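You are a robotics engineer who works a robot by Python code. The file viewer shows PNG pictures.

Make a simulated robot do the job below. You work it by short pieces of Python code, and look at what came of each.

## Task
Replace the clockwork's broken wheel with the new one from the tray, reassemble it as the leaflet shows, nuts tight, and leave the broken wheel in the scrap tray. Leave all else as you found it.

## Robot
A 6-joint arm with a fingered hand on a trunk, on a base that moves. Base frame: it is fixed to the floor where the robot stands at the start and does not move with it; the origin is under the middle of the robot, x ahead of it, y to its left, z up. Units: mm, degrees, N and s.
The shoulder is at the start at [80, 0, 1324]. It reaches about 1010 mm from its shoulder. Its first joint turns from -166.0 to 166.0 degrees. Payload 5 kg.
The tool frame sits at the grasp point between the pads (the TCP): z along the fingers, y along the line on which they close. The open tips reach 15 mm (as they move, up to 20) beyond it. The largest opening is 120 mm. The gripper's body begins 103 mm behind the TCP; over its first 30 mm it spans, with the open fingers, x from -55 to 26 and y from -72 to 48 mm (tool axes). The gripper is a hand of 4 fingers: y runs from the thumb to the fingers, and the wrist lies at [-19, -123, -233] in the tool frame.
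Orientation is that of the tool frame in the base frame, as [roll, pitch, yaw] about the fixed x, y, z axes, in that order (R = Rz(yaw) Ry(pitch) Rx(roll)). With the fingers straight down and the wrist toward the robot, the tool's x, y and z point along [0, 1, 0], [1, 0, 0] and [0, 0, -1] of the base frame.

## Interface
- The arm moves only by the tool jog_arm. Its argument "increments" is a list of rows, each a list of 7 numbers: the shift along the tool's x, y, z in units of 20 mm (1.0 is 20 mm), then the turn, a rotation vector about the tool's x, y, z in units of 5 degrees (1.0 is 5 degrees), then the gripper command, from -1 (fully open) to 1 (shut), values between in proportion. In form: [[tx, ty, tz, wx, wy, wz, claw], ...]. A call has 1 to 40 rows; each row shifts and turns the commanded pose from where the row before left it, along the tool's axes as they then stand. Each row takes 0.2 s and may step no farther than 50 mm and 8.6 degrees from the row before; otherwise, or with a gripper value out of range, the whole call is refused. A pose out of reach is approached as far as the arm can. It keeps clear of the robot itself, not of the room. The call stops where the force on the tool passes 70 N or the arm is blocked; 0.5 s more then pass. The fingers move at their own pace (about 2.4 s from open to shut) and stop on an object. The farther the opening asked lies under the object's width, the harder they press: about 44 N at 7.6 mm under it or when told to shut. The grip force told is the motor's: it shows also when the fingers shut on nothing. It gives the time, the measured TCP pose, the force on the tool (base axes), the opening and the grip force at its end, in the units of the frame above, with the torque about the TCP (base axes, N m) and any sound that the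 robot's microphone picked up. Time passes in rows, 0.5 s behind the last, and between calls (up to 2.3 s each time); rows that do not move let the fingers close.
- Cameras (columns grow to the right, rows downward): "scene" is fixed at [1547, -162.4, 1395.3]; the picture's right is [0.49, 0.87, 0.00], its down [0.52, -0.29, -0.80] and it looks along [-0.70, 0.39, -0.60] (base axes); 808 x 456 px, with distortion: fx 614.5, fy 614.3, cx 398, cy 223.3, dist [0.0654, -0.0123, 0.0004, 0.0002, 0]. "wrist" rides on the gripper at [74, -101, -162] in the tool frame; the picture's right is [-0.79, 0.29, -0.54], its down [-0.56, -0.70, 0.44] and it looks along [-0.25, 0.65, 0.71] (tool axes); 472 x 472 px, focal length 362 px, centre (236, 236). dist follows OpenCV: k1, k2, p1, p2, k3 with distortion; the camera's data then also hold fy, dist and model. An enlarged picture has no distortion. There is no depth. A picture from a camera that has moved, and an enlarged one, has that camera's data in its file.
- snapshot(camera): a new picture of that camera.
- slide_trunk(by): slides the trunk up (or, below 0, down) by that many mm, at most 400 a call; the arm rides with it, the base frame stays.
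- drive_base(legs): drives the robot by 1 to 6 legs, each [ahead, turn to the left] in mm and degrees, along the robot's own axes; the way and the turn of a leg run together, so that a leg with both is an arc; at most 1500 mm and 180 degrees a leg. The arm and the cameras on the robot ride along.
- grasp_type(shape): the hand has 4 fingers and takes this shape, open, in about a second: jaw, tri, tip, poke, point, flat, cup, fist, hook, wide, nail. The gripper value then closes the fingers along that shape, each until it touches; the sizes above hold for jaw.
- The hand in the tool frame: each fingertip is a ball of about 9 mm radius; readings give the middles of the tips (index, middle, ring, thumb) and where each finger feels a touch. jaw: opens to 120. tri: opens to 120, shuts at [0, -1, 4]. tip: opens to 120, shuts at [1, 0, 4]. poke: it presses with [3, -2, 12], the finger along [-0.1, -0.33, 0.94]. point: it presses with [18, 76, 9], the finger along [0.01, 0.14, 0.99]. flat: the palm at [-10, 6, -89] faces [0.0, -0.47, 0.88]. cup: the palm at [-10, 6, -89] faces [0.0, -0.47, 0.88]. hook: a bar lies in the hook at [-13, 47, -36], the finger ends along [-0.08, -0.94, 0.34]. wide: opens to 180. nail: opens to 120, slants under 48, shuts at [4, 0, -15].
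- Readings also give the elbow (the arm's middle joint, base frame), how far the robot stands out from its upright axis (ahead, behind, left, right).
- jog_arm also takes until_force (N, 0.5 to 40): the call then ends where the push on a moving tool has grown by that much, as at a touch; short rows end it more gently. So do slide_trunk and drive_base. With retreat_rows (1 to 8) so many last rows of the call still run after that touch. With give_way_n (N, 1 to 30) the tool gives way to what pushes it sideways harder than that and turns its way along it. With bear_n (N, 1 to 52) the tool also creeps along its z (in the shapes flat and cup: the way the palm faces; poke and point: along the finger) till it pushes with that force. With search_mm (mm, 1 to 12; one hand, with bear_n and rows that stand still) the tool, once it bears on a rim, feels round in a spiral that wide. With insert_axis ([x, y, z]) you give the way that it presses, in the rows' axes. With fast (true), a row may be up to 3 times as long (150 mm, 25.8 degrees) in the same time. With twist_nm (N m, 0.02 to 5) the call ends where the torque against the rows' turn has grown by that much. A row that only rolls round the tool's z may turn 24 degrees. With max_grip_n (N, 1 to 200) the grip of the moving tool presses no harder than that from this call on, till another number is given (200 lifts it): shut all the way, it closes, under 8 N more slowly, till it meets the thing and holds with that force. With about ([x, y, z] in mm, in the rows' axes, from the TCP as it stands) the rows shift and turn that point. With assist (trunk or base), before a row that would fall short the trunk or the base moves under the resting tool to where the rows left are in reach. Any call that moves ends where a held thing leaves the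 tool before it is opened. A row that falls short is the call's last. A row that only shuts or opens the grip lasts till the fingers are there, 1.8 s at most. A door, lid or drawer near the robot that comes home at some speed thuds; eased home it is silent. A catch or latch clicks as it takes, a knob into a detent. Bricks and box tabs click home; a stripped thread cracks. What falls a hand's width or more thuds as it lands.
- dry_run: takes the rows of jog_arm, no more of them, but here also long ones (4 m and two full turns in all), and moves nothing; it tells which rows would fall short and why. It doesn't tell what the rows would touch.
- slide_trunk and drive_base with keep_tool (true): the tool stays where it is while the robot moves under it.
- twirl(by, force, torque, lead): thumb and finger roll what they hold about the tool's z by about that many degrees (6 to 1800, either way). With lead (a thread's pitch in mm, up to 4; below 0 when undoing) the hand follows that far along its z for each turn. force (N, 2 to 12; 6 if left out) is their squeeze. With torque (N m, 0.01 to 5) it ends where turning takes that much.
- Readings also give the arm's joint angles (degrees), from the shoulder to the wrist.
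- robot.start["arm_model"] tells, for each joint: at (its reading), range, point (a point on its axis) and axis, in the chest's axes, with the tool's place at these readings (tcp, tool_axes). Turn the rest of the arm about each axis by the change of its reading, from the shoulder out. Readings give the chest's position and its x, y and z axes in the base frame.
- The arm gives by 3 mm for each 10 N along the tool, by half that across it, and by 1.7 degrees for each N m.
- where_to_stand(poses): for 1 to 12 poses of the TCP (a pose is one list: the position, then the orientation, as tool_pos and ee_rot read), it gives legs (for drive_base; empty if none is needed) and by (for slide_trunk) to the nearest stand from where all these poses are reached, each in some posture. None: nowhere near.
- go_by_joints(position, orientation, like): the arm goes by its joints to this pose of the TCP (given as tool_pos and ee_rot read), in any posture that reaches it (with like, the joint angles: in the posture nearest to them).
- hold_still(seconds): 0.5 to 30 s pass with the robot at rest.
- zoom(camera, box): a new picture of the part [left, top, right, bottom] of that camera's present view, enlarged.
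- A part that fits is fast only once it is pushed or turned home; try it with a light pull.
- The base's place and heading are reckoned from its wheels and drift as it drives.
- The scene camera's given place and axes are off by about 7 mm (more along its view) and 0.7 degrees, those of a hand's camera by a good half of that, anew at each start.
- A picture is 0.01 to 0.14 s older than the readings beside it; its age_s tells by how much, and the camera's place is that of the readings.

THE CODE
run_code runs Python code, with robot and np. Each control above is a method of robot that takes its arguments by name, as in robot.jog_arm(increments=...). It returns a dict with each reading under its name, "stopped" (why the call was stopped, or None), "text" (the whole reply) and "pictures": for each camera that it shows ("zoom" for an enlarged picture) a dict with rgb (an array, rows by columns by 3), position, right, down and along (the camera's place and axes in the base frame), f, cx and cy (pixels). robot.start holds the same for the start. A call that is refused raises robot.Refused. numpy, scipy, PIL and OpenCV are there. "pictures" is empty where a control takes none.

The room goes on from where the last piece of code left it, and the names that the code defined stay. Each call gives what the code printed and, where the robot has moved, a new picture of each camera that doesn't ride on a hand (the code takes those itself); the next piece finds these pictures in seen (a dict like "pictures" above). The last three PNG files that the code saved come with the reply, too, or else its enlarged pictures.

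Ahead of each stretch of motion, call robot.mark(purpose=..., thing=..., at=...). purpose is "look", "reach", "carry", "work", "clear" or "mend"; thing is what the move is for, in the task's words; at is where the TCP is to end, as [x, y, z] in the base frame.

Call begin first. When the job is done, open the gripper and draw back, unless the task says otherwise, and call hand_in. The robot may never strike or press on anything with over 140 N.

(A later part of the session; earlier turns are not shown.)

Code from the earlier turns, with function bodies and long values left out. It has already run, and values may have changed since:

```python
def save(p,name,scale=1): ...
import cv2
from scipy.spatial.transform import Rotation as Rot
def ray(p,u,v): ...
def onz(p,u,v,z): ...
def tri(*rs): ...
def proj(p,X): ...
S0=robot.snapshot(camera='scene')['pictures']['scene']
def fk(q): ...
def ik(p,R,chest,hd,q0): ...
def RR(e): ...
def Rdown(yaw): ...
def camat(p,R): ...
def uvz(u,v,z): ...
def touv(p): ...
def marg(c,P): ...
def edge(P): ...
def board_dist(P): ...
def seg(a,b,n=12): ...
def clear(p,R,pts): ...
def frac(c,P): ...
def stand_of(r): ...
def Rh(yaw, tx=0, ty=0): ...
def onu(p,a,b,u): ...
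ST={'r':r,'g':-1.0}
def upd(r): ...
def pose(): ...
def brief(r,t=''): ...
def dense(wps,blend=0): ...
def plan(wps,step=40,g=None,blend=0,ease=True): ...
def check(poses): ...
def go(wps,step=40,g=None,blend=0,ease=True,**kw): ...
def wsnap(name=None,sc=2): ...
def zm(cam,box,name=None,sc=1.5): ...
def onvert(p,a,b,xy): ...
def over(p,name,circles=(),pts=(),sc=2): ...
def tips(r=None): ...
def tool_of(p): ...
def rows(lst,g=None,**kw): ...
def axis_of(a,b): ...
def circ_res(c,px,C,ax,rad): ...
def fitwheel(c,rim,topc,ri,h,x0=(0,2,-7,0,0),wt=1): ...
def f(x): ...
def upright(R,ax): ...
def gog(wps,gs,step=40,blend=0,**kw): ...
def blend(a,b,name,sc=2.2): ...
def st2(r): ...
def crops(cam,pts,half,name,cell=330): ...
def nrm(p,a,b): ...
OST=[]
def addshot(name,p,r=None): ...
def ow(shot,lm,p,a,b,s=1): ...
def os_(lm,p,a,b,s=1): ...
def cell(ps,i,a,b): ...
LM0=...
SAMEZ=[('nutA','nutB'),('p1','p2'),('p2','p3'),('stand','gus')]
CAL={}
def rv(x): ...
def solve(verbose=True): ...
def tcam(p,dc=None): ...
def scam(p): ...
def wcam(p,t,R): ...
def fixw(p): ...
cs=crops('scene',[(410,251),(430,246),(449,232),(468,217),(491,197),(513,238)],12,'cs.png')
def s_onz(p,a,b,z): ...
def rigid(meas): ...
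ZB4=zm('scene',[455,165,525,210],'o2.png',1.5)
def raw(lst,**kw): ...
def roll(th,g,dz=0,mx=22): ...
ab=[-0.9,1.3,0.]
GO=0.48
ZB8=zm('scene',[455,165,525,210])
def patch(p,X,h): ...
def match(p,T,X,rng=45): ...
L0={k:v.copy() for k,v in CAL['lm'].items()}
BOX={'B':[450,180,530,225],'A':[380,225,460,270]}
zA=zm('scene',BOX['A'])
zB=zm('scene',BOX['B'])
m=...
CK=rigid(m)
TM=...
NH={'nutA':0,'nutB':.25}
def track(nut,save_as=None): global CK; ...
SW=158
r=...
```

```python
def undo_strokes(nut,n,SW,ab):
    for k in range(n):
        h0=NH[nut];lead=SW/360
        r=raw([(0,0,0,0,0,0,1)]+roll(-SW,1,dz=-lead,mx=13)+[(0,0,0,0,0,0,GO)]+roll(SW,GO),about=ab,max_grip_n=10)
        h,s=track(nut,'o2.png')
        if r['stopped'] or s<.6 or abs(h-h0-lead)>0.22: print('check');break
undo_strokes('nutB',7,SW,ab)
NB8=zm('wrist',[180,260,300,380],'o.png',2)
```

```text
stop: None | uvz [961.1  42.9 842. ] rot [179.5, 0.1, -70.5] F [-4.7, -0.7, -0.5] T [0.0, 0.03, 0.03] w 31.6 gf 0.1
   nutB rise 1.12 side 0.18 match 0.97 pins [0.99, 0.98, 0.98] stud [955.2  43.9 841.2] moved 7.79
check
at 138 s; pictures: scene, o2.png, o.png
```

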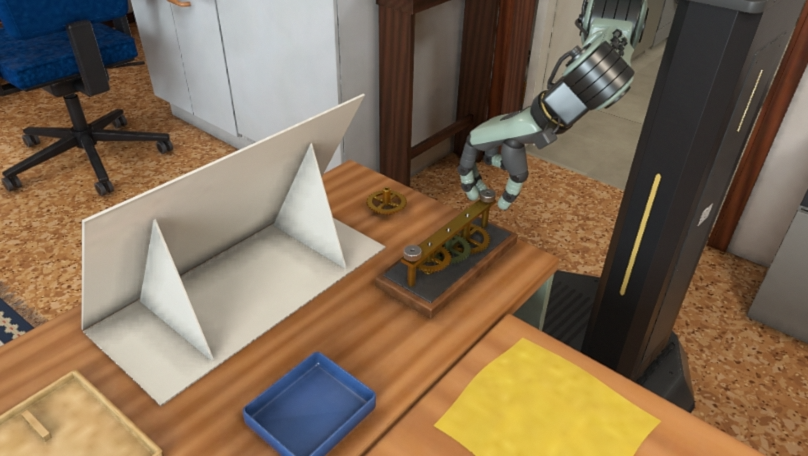

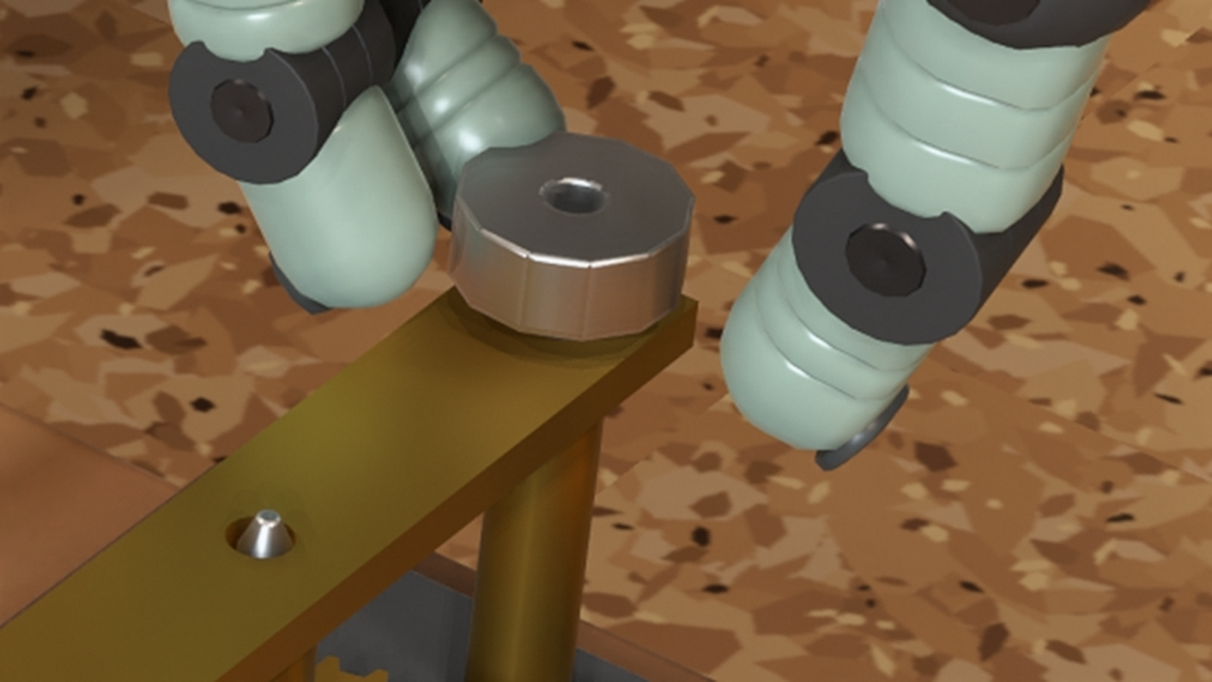

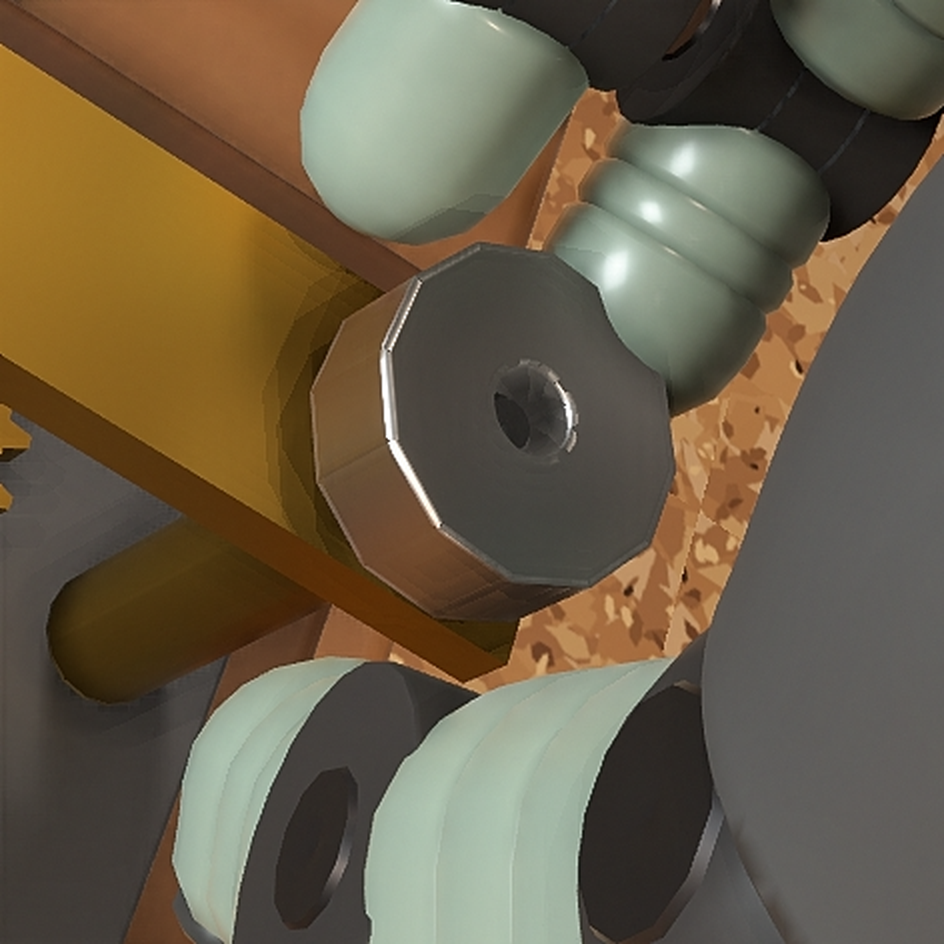

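```python
def est():
    t,R=tool_of(wsnap());p,R2=pose()
    return (t+p)/2,R@Rot.from_rotvec(Rot.from_matrix(R.T@R2).as_rotvec()/2).as_matrix()
def corr_to(Pt,Rt,gain=1.0,rg=0.7):
    t,R=est();d=R.T@(Pt-t)*gain;w=np.degrees(Rot.from_matrix(R.T@Rt).as_rotvec())*rg
    return d,w
def nut_target(nut,Y0,zoff):
    Rt=Rh(Y0);P=CK[nut]-Rt@np.array(ab);P[2]=max(CK[nut][2]+NH[nut]+zoff,843.3);return P,Rt
def undo_strokes(nut,n,SW,Y0,zoff=-0.3,gain=.8):
    for k in range(n):
        h0=NH[nut];lead=SW/360
        d,w=corr_to(*nut_target(nut,Y0,zoff),gain=gain);print('corr',d,w)
        up=3.0
        back=roll(SW,GO);back[-1]=(0,0,up/2,0,0,back[-1][5],GO);back[-2]=(0,0,up/2,0,0,back[-2][5],GO)
        r=raw([(*d,*w,GO),(0,0,0,0,0,0,1)]+roll(-SW,1,dz=-lead-.6,mx=13)+[(0,0,0,0,0,0,GO),(0,0,-up+.6,0,0,0,GO)]+back,about=ab,max_grip_n=10)
        h,s=track(nut,'o2.png')
        if r['stopped'] or s<.6 or abs(h-h0-lead)>0.22: print('check');break
d,w=corr_to(*nut_target('nutB',-180,0));print(d,w)
r=rows([np.r_[d,w]]);track('nutB')
undo_strokes('nutB',2,SW,-180)
NB8=zm('wrist',[180,260,300,380],'o.png',2)
```

```text
[-1.4  5.2 -1.6] [ 0.3  0.1 -0.4]
 stop: None | uvz [958.7  42.4 842.8] rot [-179.9, 0.1, -70.2] F [-2.3, 0.8, -1.1] T [0.0, 0.02, -0.04] w 30.4 gf 0.0
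   nutB rise 1.15 side 0.11 match 0.97 pins [0.99, 0.99, 0.99] stud [956.7  44.1 841.2] moved 1.53
corr [-1.4  0.5 -0.4] [-0.   0.1 -0.2]
 stop: None | uvz [956.7  43.5 845.4] rot [-179.9, -0.3, -69.9] F [0.4, -0.1, -0.8] T [0.0, -0.03, 0.02] w 31.2 gf 0.0
   nutB rise 1.55 side 0.11 match 0.91 pins [0.99, 0.99, 0.98] stud [956.7  44.1 841.2] moved 0.0
corr [-0.5 -0.8  1.6] [-0.  -0.2  0.1]
 stop: None | uvz [959.2  45.5 843.5] rot [-179.9, 0.1, -70.0] F [0.1, 0.1, -0.6] T [-0.01, 0.02, 0.0] w 33.1 gf 0.1
   nutB rise 1.97 side 0.03 match 0.96 pins [0.99, 0.99, 0.98] stud [956.7  44.1 841.2] moved 0.03
at 155 s; pictures: scene, o2.png, o.png
```

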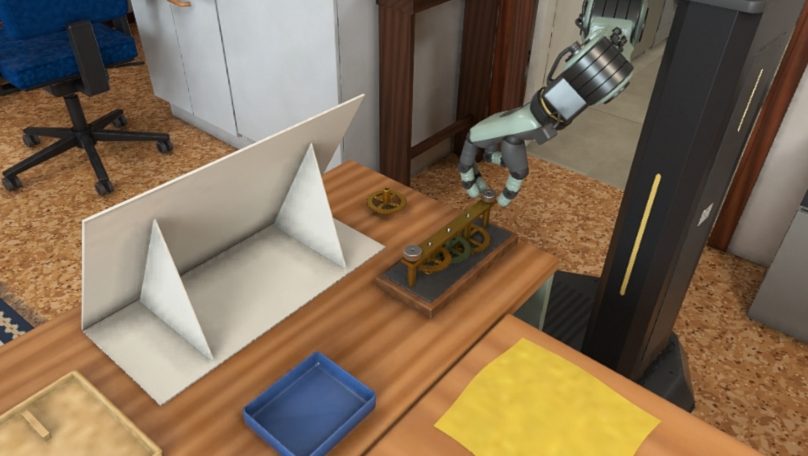

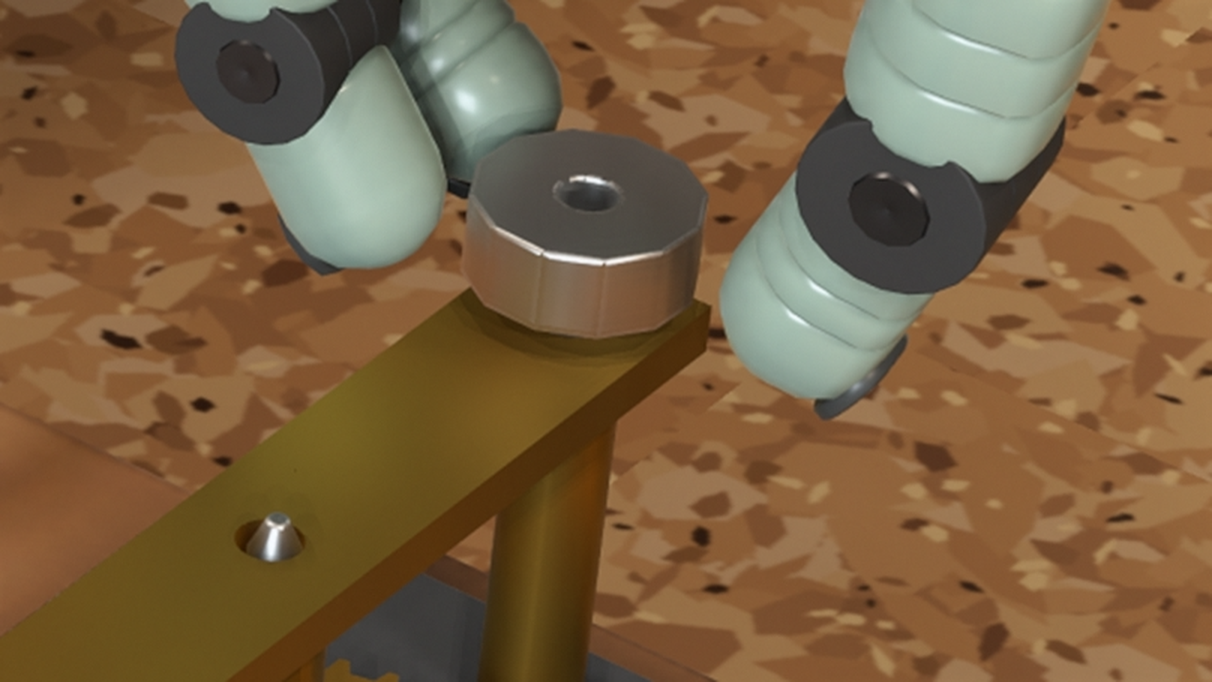

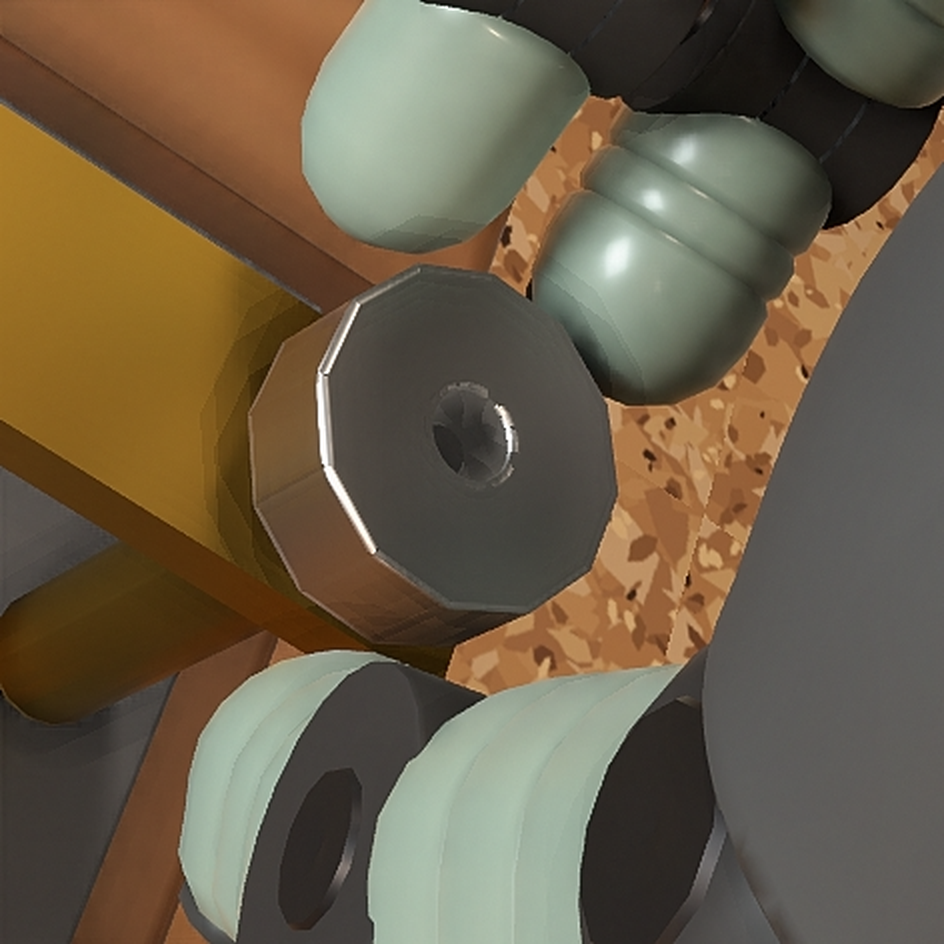

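```python
GO=0.42
undo_strokes('nutB',8,SW,-180,gain=.7)
NB8=zm('wrist',[180,260,300,380],'o.png',2)
```

```text
corr [1.2 1.  0.1] [-0.   0.1 -0. ]
 stop: None | uvz [959.1  42.5 843.6] rot [-179.9, -0.3, -69.9] F [0.9, 0.4, -0.2] T [0.0, 0.05, 0.02] w 34.0 gf 0.0
   nutB rise 2.38 side 0.16 match 0.96 pins [0.99, 0.99, 0.99] stud [956.7  44.1 841.2] moved 0.0
corr [-1.2  0.6  0.6] [-0.  -0.3  0. ]
 stop: None | uvz [957.3  43.3 844.8] rot [-179.8, -0.1, -70.0] F [-0.8, 0.6, -0.6] T [0.0, 0.01, -0.01] w 34.8 gf 0.0
   nutB rise 2.78 side 0.07 match 0.90 pins [0.99, 0.99, 0.99] stud [956.7  44.1 841.2] moved 0.0
corr [-0.5 -0.9  0.8] [-0.1 -0.   0. ]
 stop: None | uvz [959.6  44.2 845. ] rot [180.0, 0.4, -70.0] F [-1.8, 0.2, -0.4] T [0.04, 0.01, 0.02] w 35.1 gf 0.0
   nutB rise 3.23 side 0.02 match 0.92 pins [0.99, 0.99, 0.99] stud [956.7  44.1 841.2] moved 0.01
corr [-0.2  0.5  0.8] [ 0.1  0.3 -0. ]
 stop: None | uvz [957.6  43.8 843.7] rot [-179.9, -0.2, -70.0] F [-0.3, 0.8, -0.8] T [-0.05, -0.02, 0.0] w 35.1 gf 0.1
   nutB rise 3.64 side 0.15 match 0.96 pins [0.99, 0.99, 0.99] stud [956.7  44.1 841.2] moved 0.01
corr [-0.2 -0.2 -0.1] [-0.  -0.1 -0. ]
 stop: None | uvz [958.3  45.2 844.2] rot [180.0, 0.0, -70.1] F [0.1, -0.3, 0.2] T [0.04, 0.02, -0.03] w 34.8 gf 0.2
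   nutB rise 3.58 side 0.24 match 0.96 pins [0.99, 0.99, 0.99] stud [956.7  44.1 841.2] moved 0.01
check
at 195 s; pictures: scene, o2.png, o.png
```

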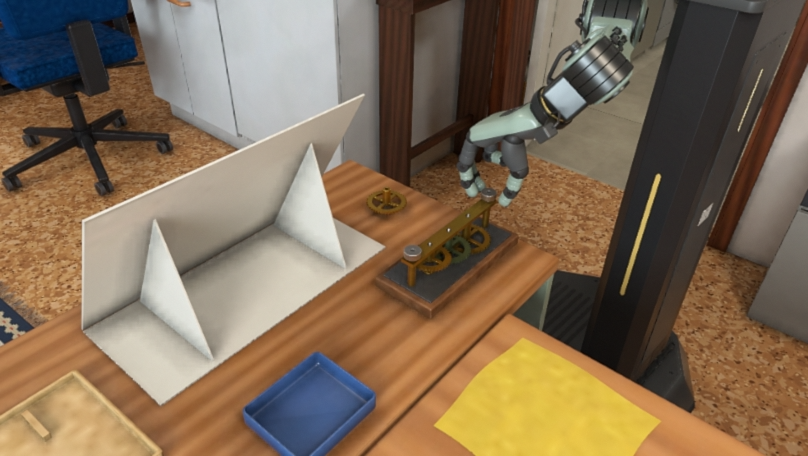

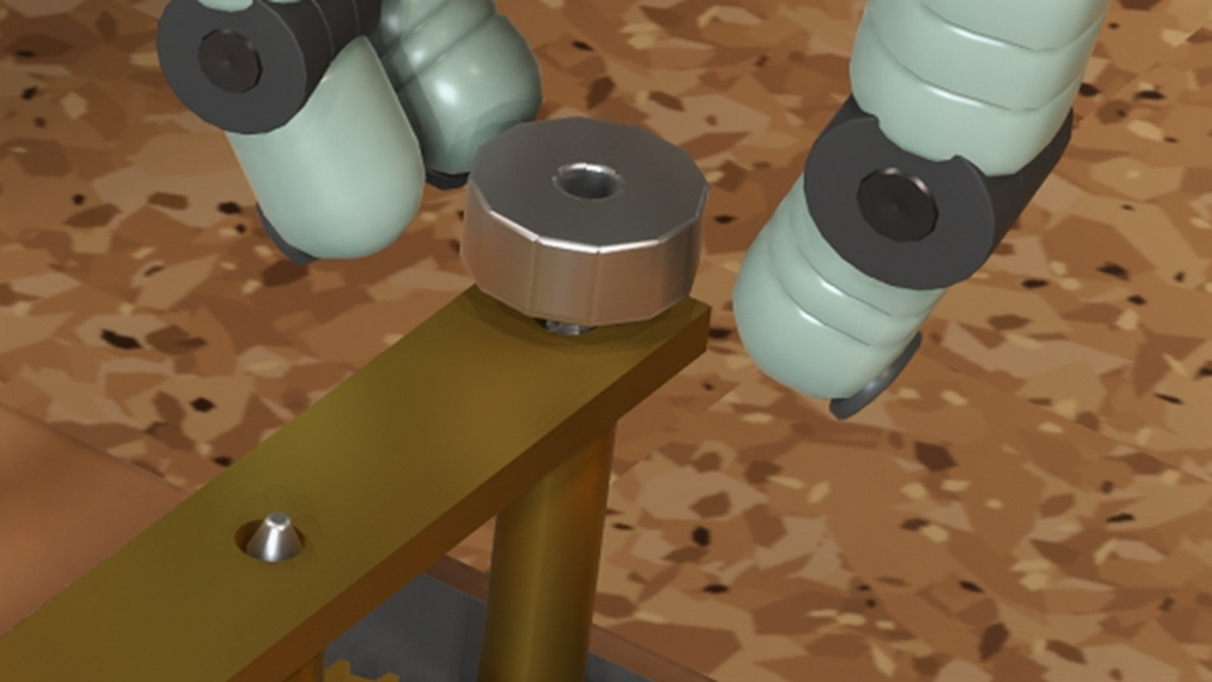

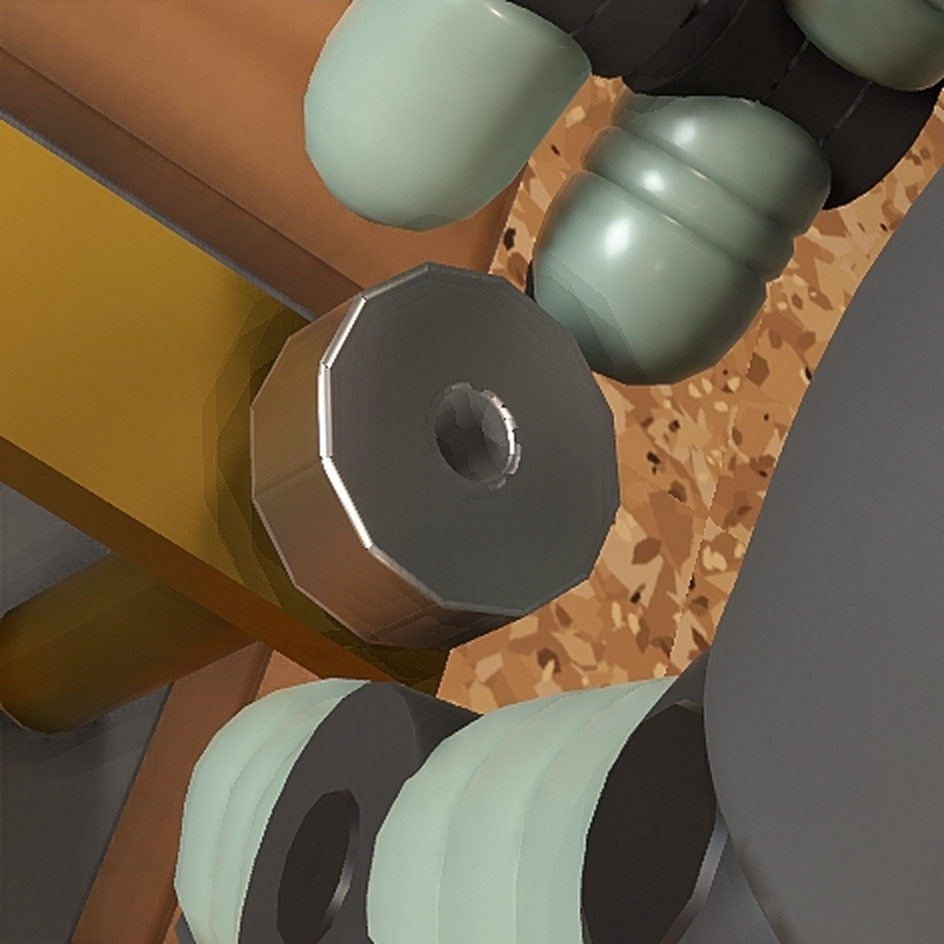

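```python
robot.mark(purpose='carry',thing='near nut',at=list(uvz(1025,-250,762)))
d,w=corr_to(*nut_target('nutB',-180,-0.3),gain=.7);print(d,w)
r=raw([(*d,*w,GO),(0,0,0,0,0,0,1)],max_grip_n=10)
GB0=zm('wrist',[180,260,300,380]);PB0=est()
r=rows([(0,0,-2)]*3+[(0,0,-3)]*4,until_force=3);print(r['fingertips'],r.get('touch'))
GB1=zm('wrist',[180,260,300,380],'o.png',2)
ZB9=zm('scene',[450,165,530,210],'o2.png',1.5);rB9=r
```

```text
[ 0.7  0.3 -0. ] [ 0.  -0.1 -0.1]
 stop: None | uvz [957.2  44.5 844.7] rot [-179.8, 0.3, -69.9] F [-2.1, -1.5, 0.9] T [-0.01, 0.02, -0.01] w 19.2 gf 9.8
 stop: None | uvz [958.1  43.6 863.7] rot [-179.7, 0.2, -69.9] F [0.4, -0.3, -0.4] T [0.01, -0.01, 0.0] w 17.2 gf 7.2
[[11.5, 15.1, 4.5], [-11.5, 17.5, 5.0], [-32.6, -5.2, -78.4], [-0.3, -20.4, 3.6]] [[6.8, 9.3, 4.9], [-9.6, 11.6, 4.2], None, [-1.8, -11.8, 3.1]]
at 198 s; pictures: scene, o.png, o2.png
```

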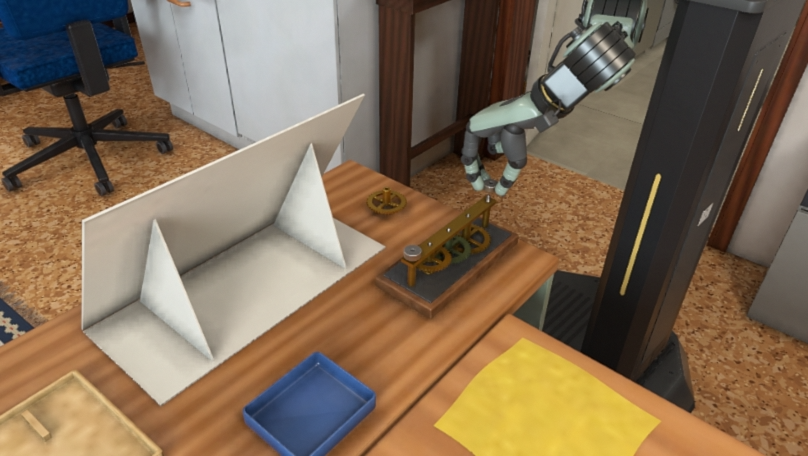

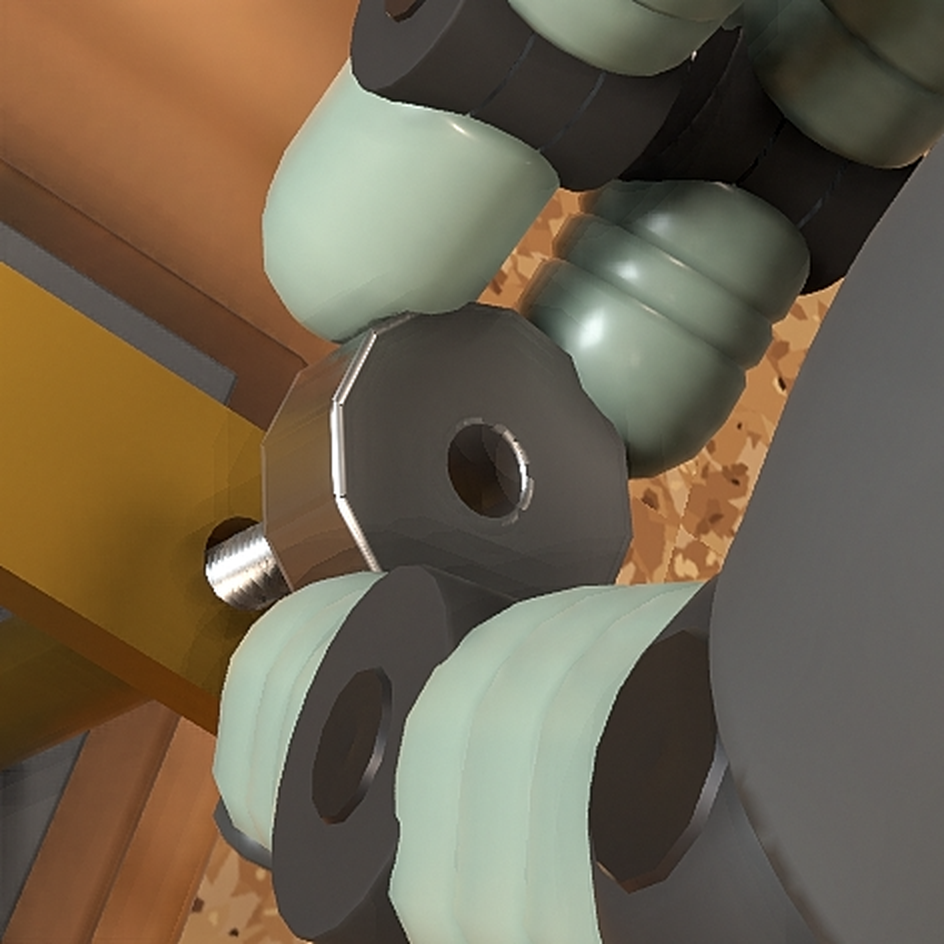

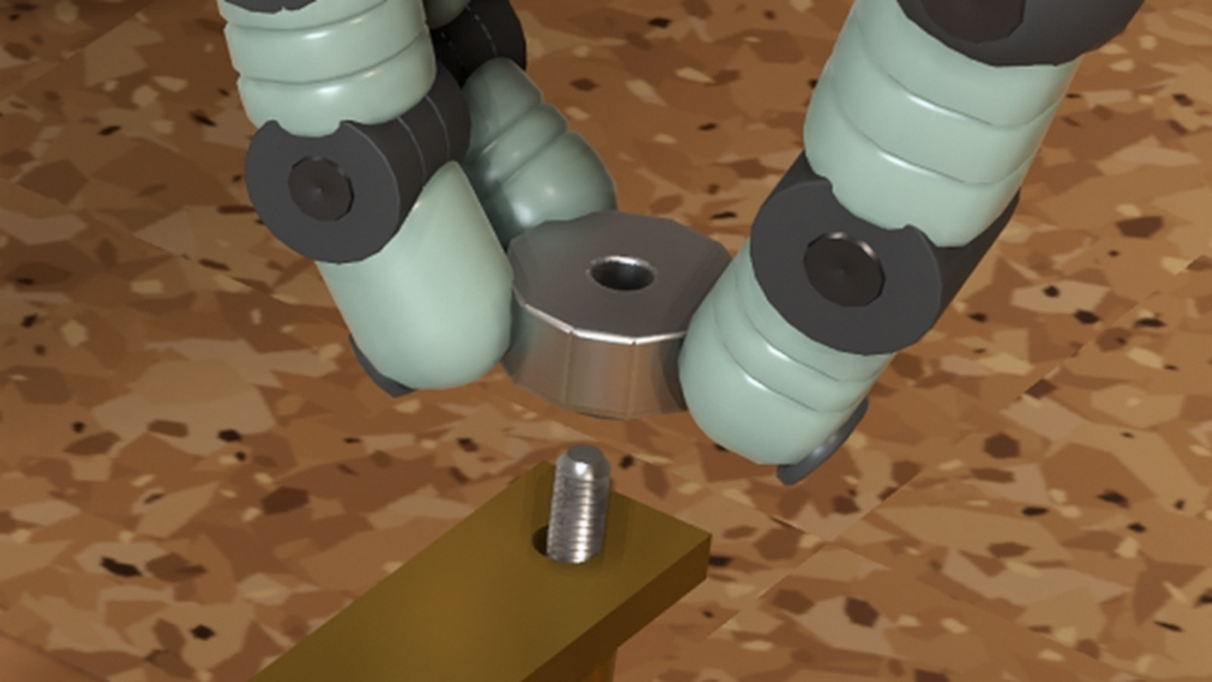

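```python
DESK=748.5
NPB=uvz(1013,-258,DESK+14);Rn=Rh(-100)
robot.mark(purpose='carry',thing='near nut',at=list(NPB))
wps=[(uvz(990,-40,880),Rh(-155)),(uvz(1013,-235,850),Rn),(NPB+[0,0,30],Rn),(NPB+[0,0,9],Rn)]
rows_,poses=plan(wps,blend=25);check(poses[::2]+[(NPB,Rn)])
r=go(wps,blend=25,step=36)
r=rows([(0,0,2)]*8,until_force=2);print(r['fingertips'],r.get('touch'))
GB2=zm('wrist',[180,260,300,380],'o.png',2)
a,b=proj(scam(S0),NPB);ZQ=zm('scene',[a-45,b-30,a+45,b+20],'o2.png',1.5)
```

```text
err,clear,elbow,wrist [(0, 138, 102, -112), (0, 121, 100, -104), (0, 112, 96, -94), (0, 114, 91, -82), (0, 121, 83, -71), (0, 128, 72, -61), (0, 146, 48, -45), (0, 144, 40, -39)]
 stop: None | uvz [1014.2 -255.9  769.4] rot [-179.5, 0.0, 10.2] F [-0.3, -0.1, -0.3] T [-0.03, -0.01, -0.01] w 18.6 gf 7.3
 stop: stopped in row 4: the force on the tool changed by as much as was asked; the commanded pose now lies on the row's line, as far along as the tool got | uvz [1014.7 -256.4  765.9] rot [-179.6, -0.1, 10.2] F [0.1, -0.9, 0.8] T [-0.03, -0.06, 0.02] w 17.9 gf 8.5
[[11.1, 15.6, 5.3], [-12.4, 18.0, 4.6], [-32.6, -5.2, -78.4], [-0.9, -19.2, 3.5]] [[6.9, 12.2, 8.5], [-9.2, 11.3, 4.3], None, [-1.5, -10.8, 3.2]]
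at 203 s; pictures: scene, o.png, o2.png
```

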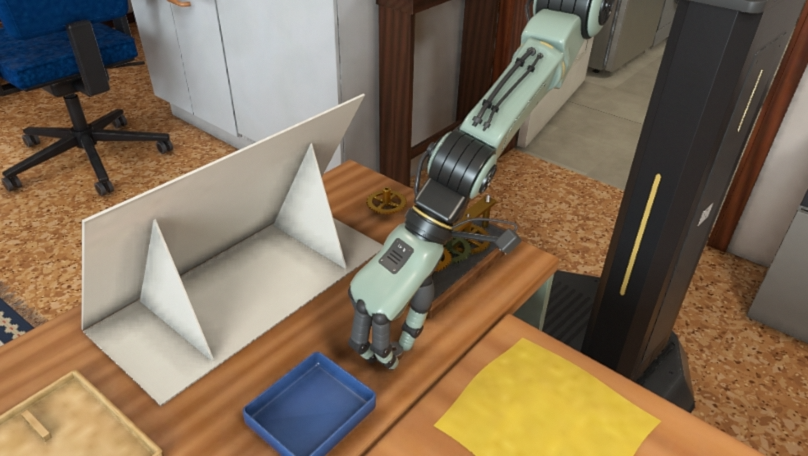

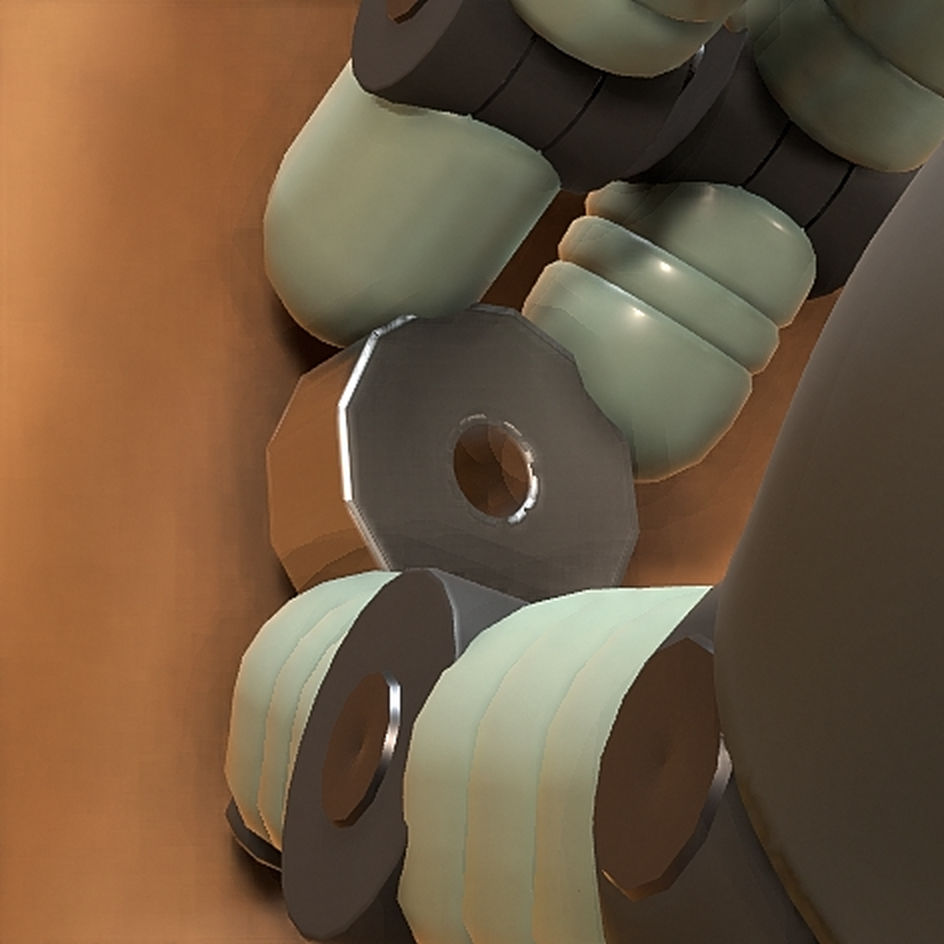

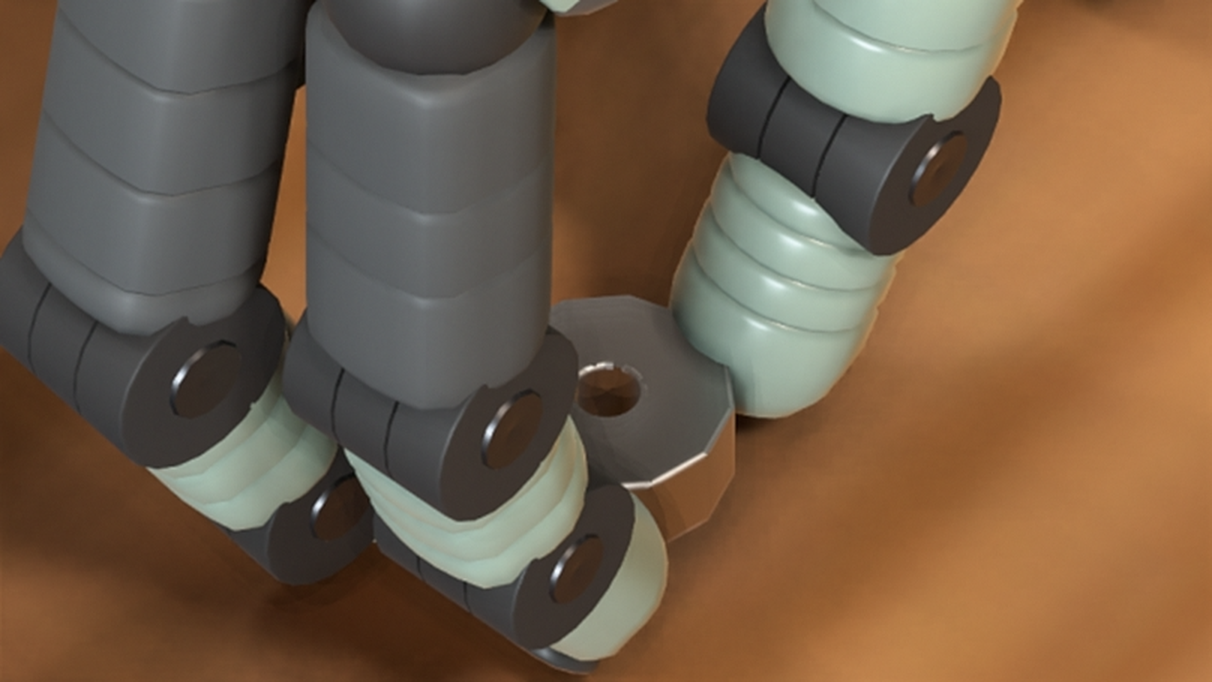

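```python
robot.mark(purpose='clear',thing='near nut',at=list(pose()[0]+[0,0,30]))
r=raw([(0,0,0,0,0,0,GO),(0,0,-8,0,0,0,GO),(0,0,-22,0,0,0,GO)]);rQ1=r
GB3=zm('wrist',[170,270,290,390],'o.png',2)
a,b=proj(scam(S0),NPB);ZQ=zm('scene',[a-45,b-30,a+45,b+20],'o2.png',1.5)
print({k:touv(v) for k,v in CK.items()})
P=CK['nutA']+[0,0,2]
check([(P,Rh(y)) for y in (-100,-90,-80,-70,-60,-50)]);check([(P,Rh(y)) for y in (-100,-130,-160,-180,-195,-205,-215,-225)])
```

```text
stop: None | uvz [1013.8 -255.8  796.1] rot [-179.6, 0.0, 10.1] F [-0.4, -0.4, -0.4] T [0.02, -0.05, -0.03] w 34.3 gf 0.0
{'nutA': array([ 955.8, -151.1,  841.2]), 'p1': array([ 955.9, -109.4,  829.9]), 'p2': array([956.2, -62.5, 830. ]), 'p3': array([956.5, -11.7, 830. ]), 'nutB': array([956.7,  44.1, 841.2]), 'plate': array([1002.5,   55.7,  775.8])}
err,clear,elbow,wrist [(0, 79, 88, -63), (0, 74, 88, -63), (0, 61, 86, -63), (0, 47, 84, -66), (0, 33, 81, -69), (0, 21, 77, -73)]
err,clear,elbow,wrist [(0, 79, 88, -63), (0, 81, 83, -74), (0, 87, 71, -89), (0, 92, 59, -97), (0, 95, 47, -101), (0, 97, 37, -102), (0, 99, 20, -98), (7, 101, 11, -96)]
at 205 s; pictures: scene, o.png, o2.png
```

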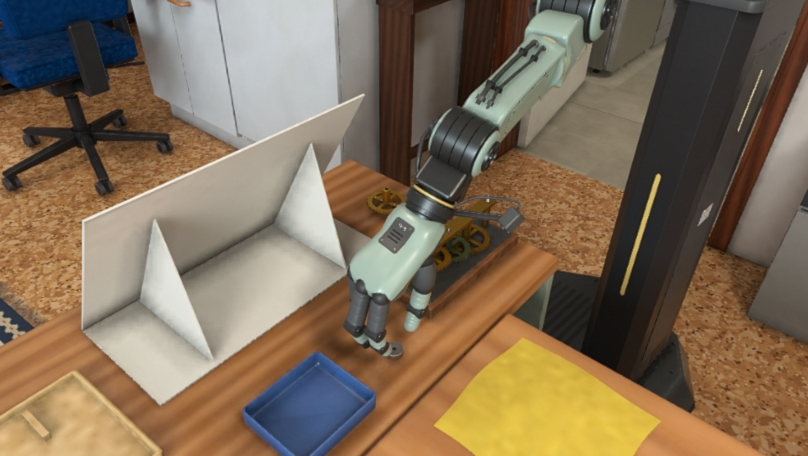

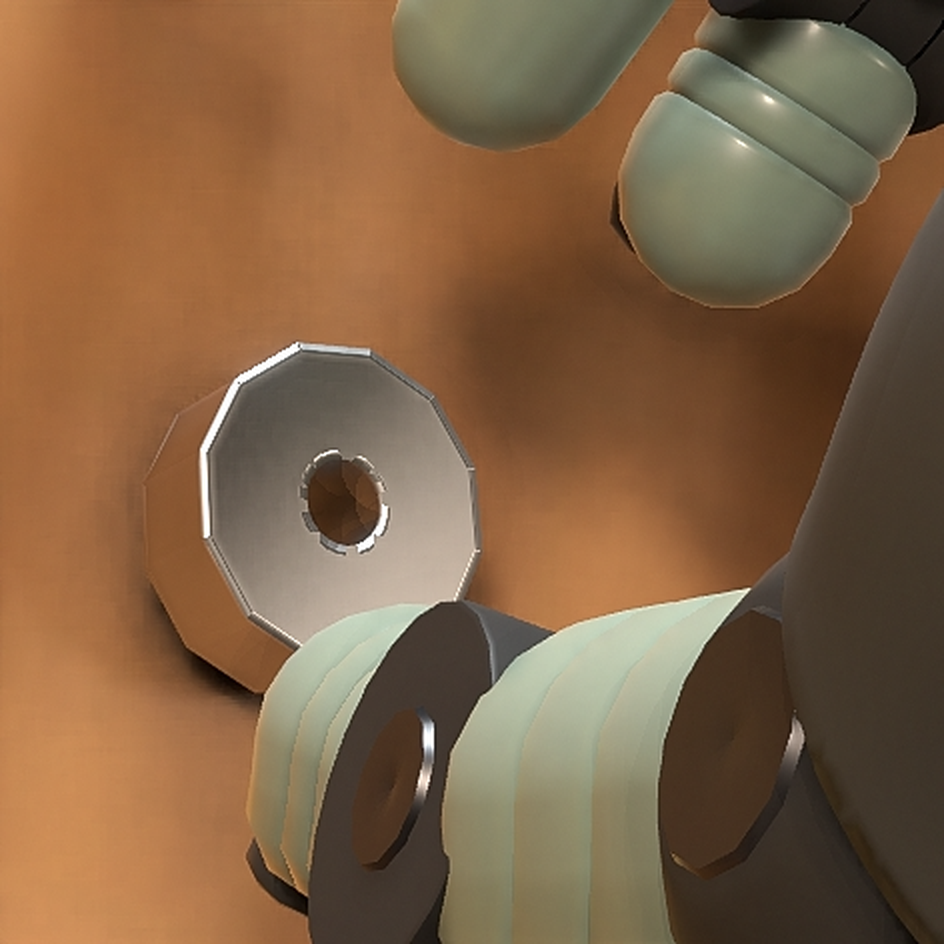

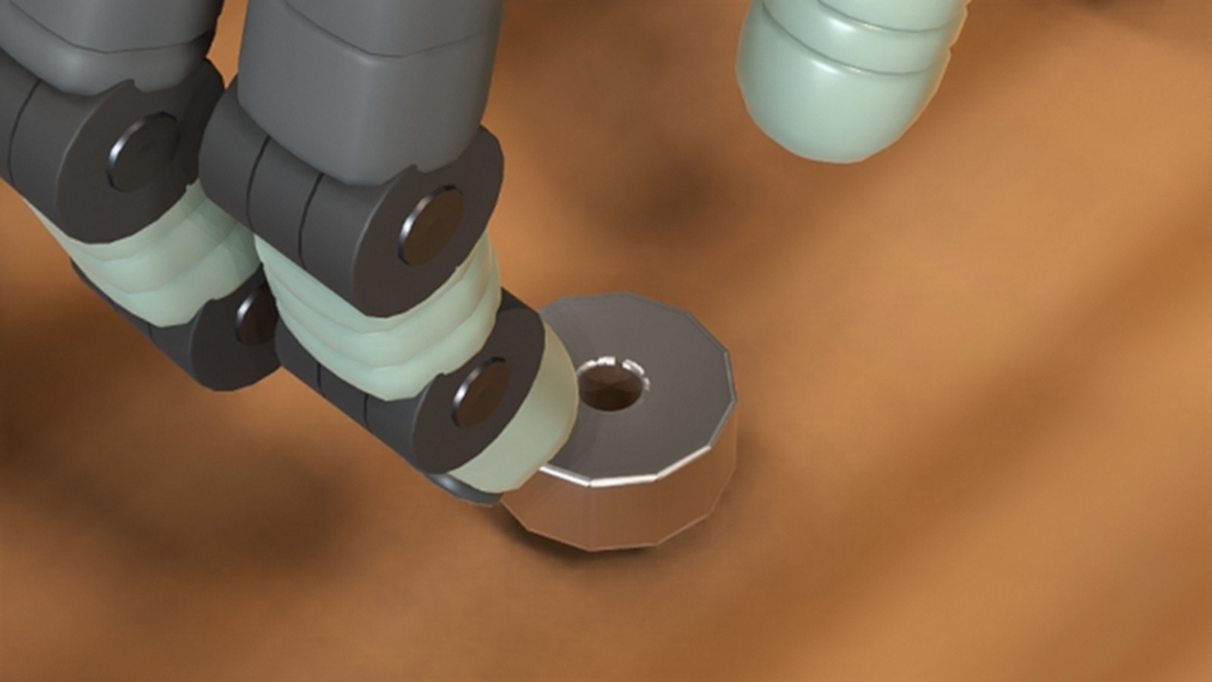

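```python
addshot('Q1',GB3,rQ1);LM0['parkB']=NPB.copy();ow('Q1','parkB',GB3,342/2,499/2);os_('parkB',ZQ,610/1.5,383/1.5)
YA=-200
PA,RA=nut_target('nutA',YA,0)
robot.mark(purpose='reach',thing='far nut',at=list(PA))
r=go([(uvz(1000,-235,868),Rh(-125)),(PA+[0,0,22],RA)],blend=25,step=35,g=0.38);rA1=r
NA1=zm('wrist',[180,260,300,380],'o.png',2)
ZA1=zm('scene',[375,215,455,270],'o2.png',1.5);print(r['fingertips'])
```

```text
stop: None | uvz [ 956.1 -153.2  862.5] rot [-180.0, -0.3, -90.1] F [-0.9, -0.1, -0.5] T [-0.03, -0.01, -0.03] w 35.9 gf 0.1
[[11.7, 27.5, 4.9], [-11.8, 28.2, 5.4], [-33.6, -9.0, -65.0], [0.4, -28.6, 4.1]]
at 208 s; pictures: scene, o.png, o2.png
```

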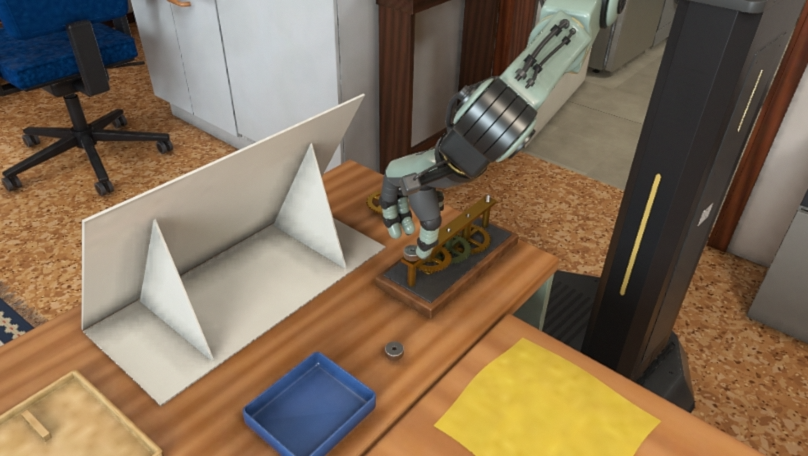

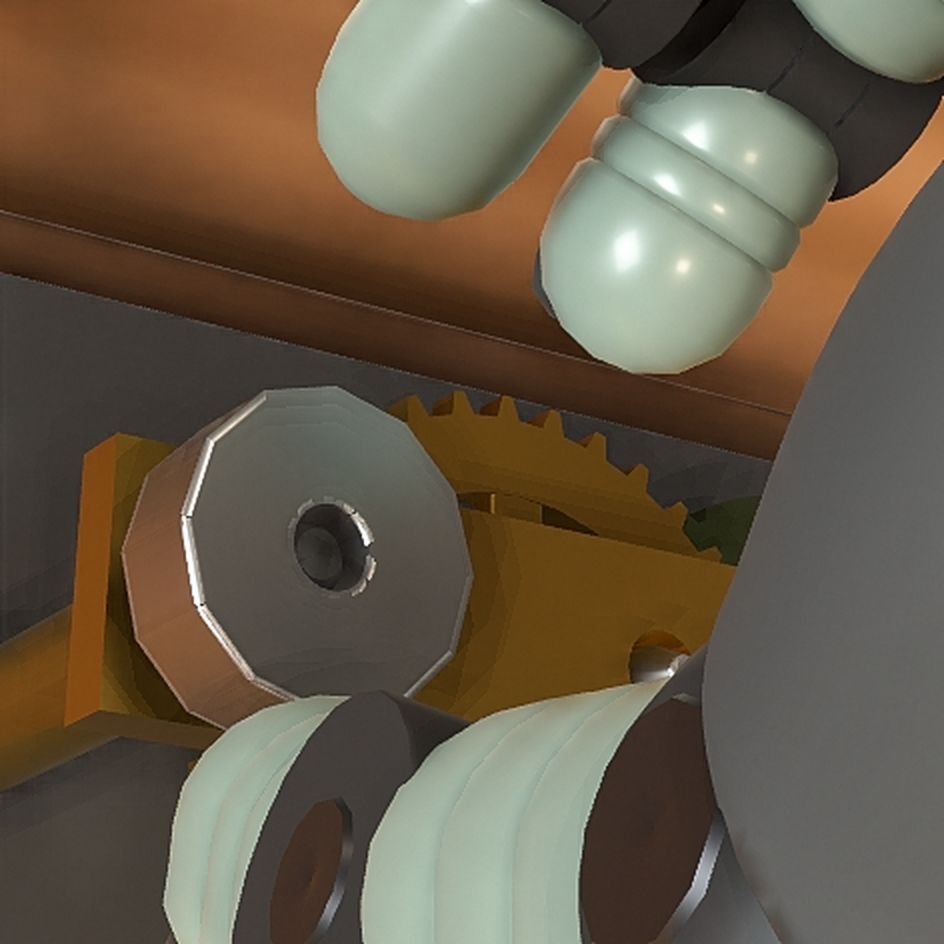

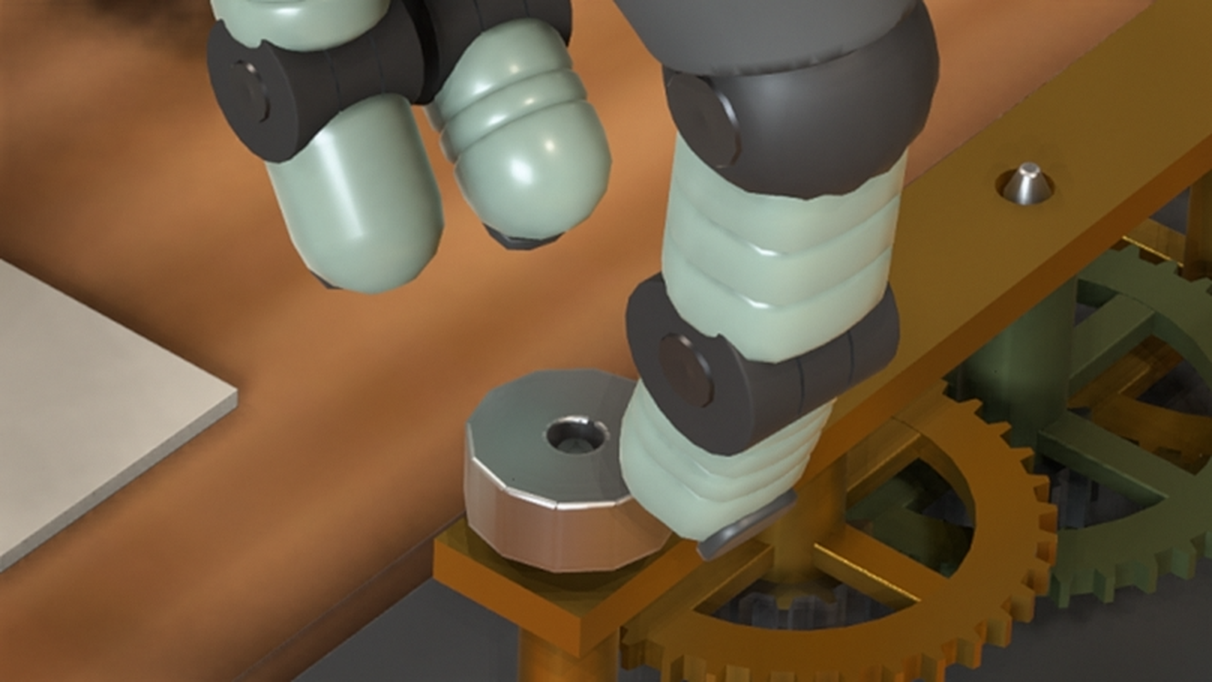

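```python
addshot('A1',NA1,rA1);LM0['nutA3']=CK['nutA'].copy();ow('A1','nutA3',NA1,331/2,544/2);os_('nutA3',ZA1,576/1.5,435/1.5);SAMEZ.append(('nutA3','nutA'))
OST.append(('A1',np.array([11.2,27.9,4.7]),nrm(ZA1,368/1.5,219/1.5),0.0006));OST.append(('A1',np.array([-11.2,28,5]),nrm(ZA1,533/1.5,165/1.5),0.0006))
solve();t,R=CAL['sh']['A1'];nb=R.T@(CAL['lm']['nutA3']-t);print('nut in tool',nb)
d=nb-np.array([ab[0],ab[1],0.8])
r=raw([(*(d*[.7,.7,.5]),0,0,-6,GO),(*(d*[.3,.3,.5]),0,0,-4,GO),(0,0,0,0,0,0,1),(0,0,0,0,0,0,1),(0,0,0,0,0,0,1)],max_grip_n=20);print(r['fingertips'],r.get('touch'))
NA2=zm('wrist',[180,260,300,380])
robot.mark(purpose='work',thing='far nut',at=list(pose()[0]))
for k in range(2):
    r=rows([(0,0,0,0,0,-4)]*4,about=ab,twist_nm=0.5)
    if r['stopped']: break
print(r['fingertips'],r.get('touch'))
NA3=zm('wrist',[180,260,300,380]);blend(NA2,NA3,'o.png',2)
ZA2=zm('scene',[375,215,455,270],'o2.png',1.5)
```

```text
cost 18.2 wrist [ 4.7  1.7 -1.8] [0.06, -0.36, -0.16] scene [-15.5 -24.5   6.7] [-0.15, 0.98, -0.74]
resW [('w10', 'stand', [1.6, 0.2])]
resS 0.8 tips [-0.8 -0.5 -0.8  0.3 -1.1  0.2 -1.2  0.5 -0.1 -0.7 -1.5 -0.3  0.1 -0.7
 -0.1  0.  -0.1 -0.5 -0.5 -0.5  0.6 -1.5  0.4  0.1  0.4  0.5]
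nutA [ 954.6 -156.2  840.7]; p1 [ 953.3 -114.3  829.4]; p2 [951.9 -67.2 829.5]; p3 [950.4 -16.2 829.5]; nutB [948.7  39.9 840.7]; newhub [774.   -0.9 792.2]; stand [848.1 -88.5 751.6]; plate [994.3  53.  775.4]; gus [ 837.2 -171.   751.5]; h10 [766.3  72.9 864.4]; h27 [773.4  -1.4 792.5]; nutB2 [961.3  40.  840.7]; parkB [1012.1 -257.4  763.4]; nutA3 [ 955.  -152.1  840.7]; 
nut in tool [-1.9  1.6 23. ]
 stop: None | uvz [ 956.3 -153.3  841.3] rot [179.9, 0.1, -80.1] F [0.4, -0.2, 0.2] T [0.04, 0.01, -0.01] w 16.1 gf 14.0
[[12.4, 15.5, 4.5], [-12.2, 19.6, 4.9], [-33.3, -8.0, -71.7], [-0.1, -17.1, 3.2]] [[8.2, 8.7, 4.4], [-9.9, 13.2, 5.0], None, [-1.1, -9.7, 3.3]]
 stop: None | uvz [ 956.5 -153.5  842.5] rot [179.8, 0.0, -64.1] F [2.3, -0.1, 0.8] T [-0.02, -0.05, -0.02] w 15.8 gf 20.2
 stop: None | uvz [ 956.8 -152.2  842.3] rot [179.8, -0.1, -47.7] F [4.4, -2.8, 0.9] T [0.02, -0.01, -0.02] w 15.8 gf 19.3
[[11.4, 13.5, 4.1], [-12.1, 18.2, 5.3], [-31.8, -5.4, -78.6], [0.6, -17.6, 2.8]] [[7.2, 9.7, 4.9], [-9.1, 12.1, 5.1], None, [-1.1, -10.2, 3.0]]
at 213 s; pictures: scene, o.png, o2.png
```

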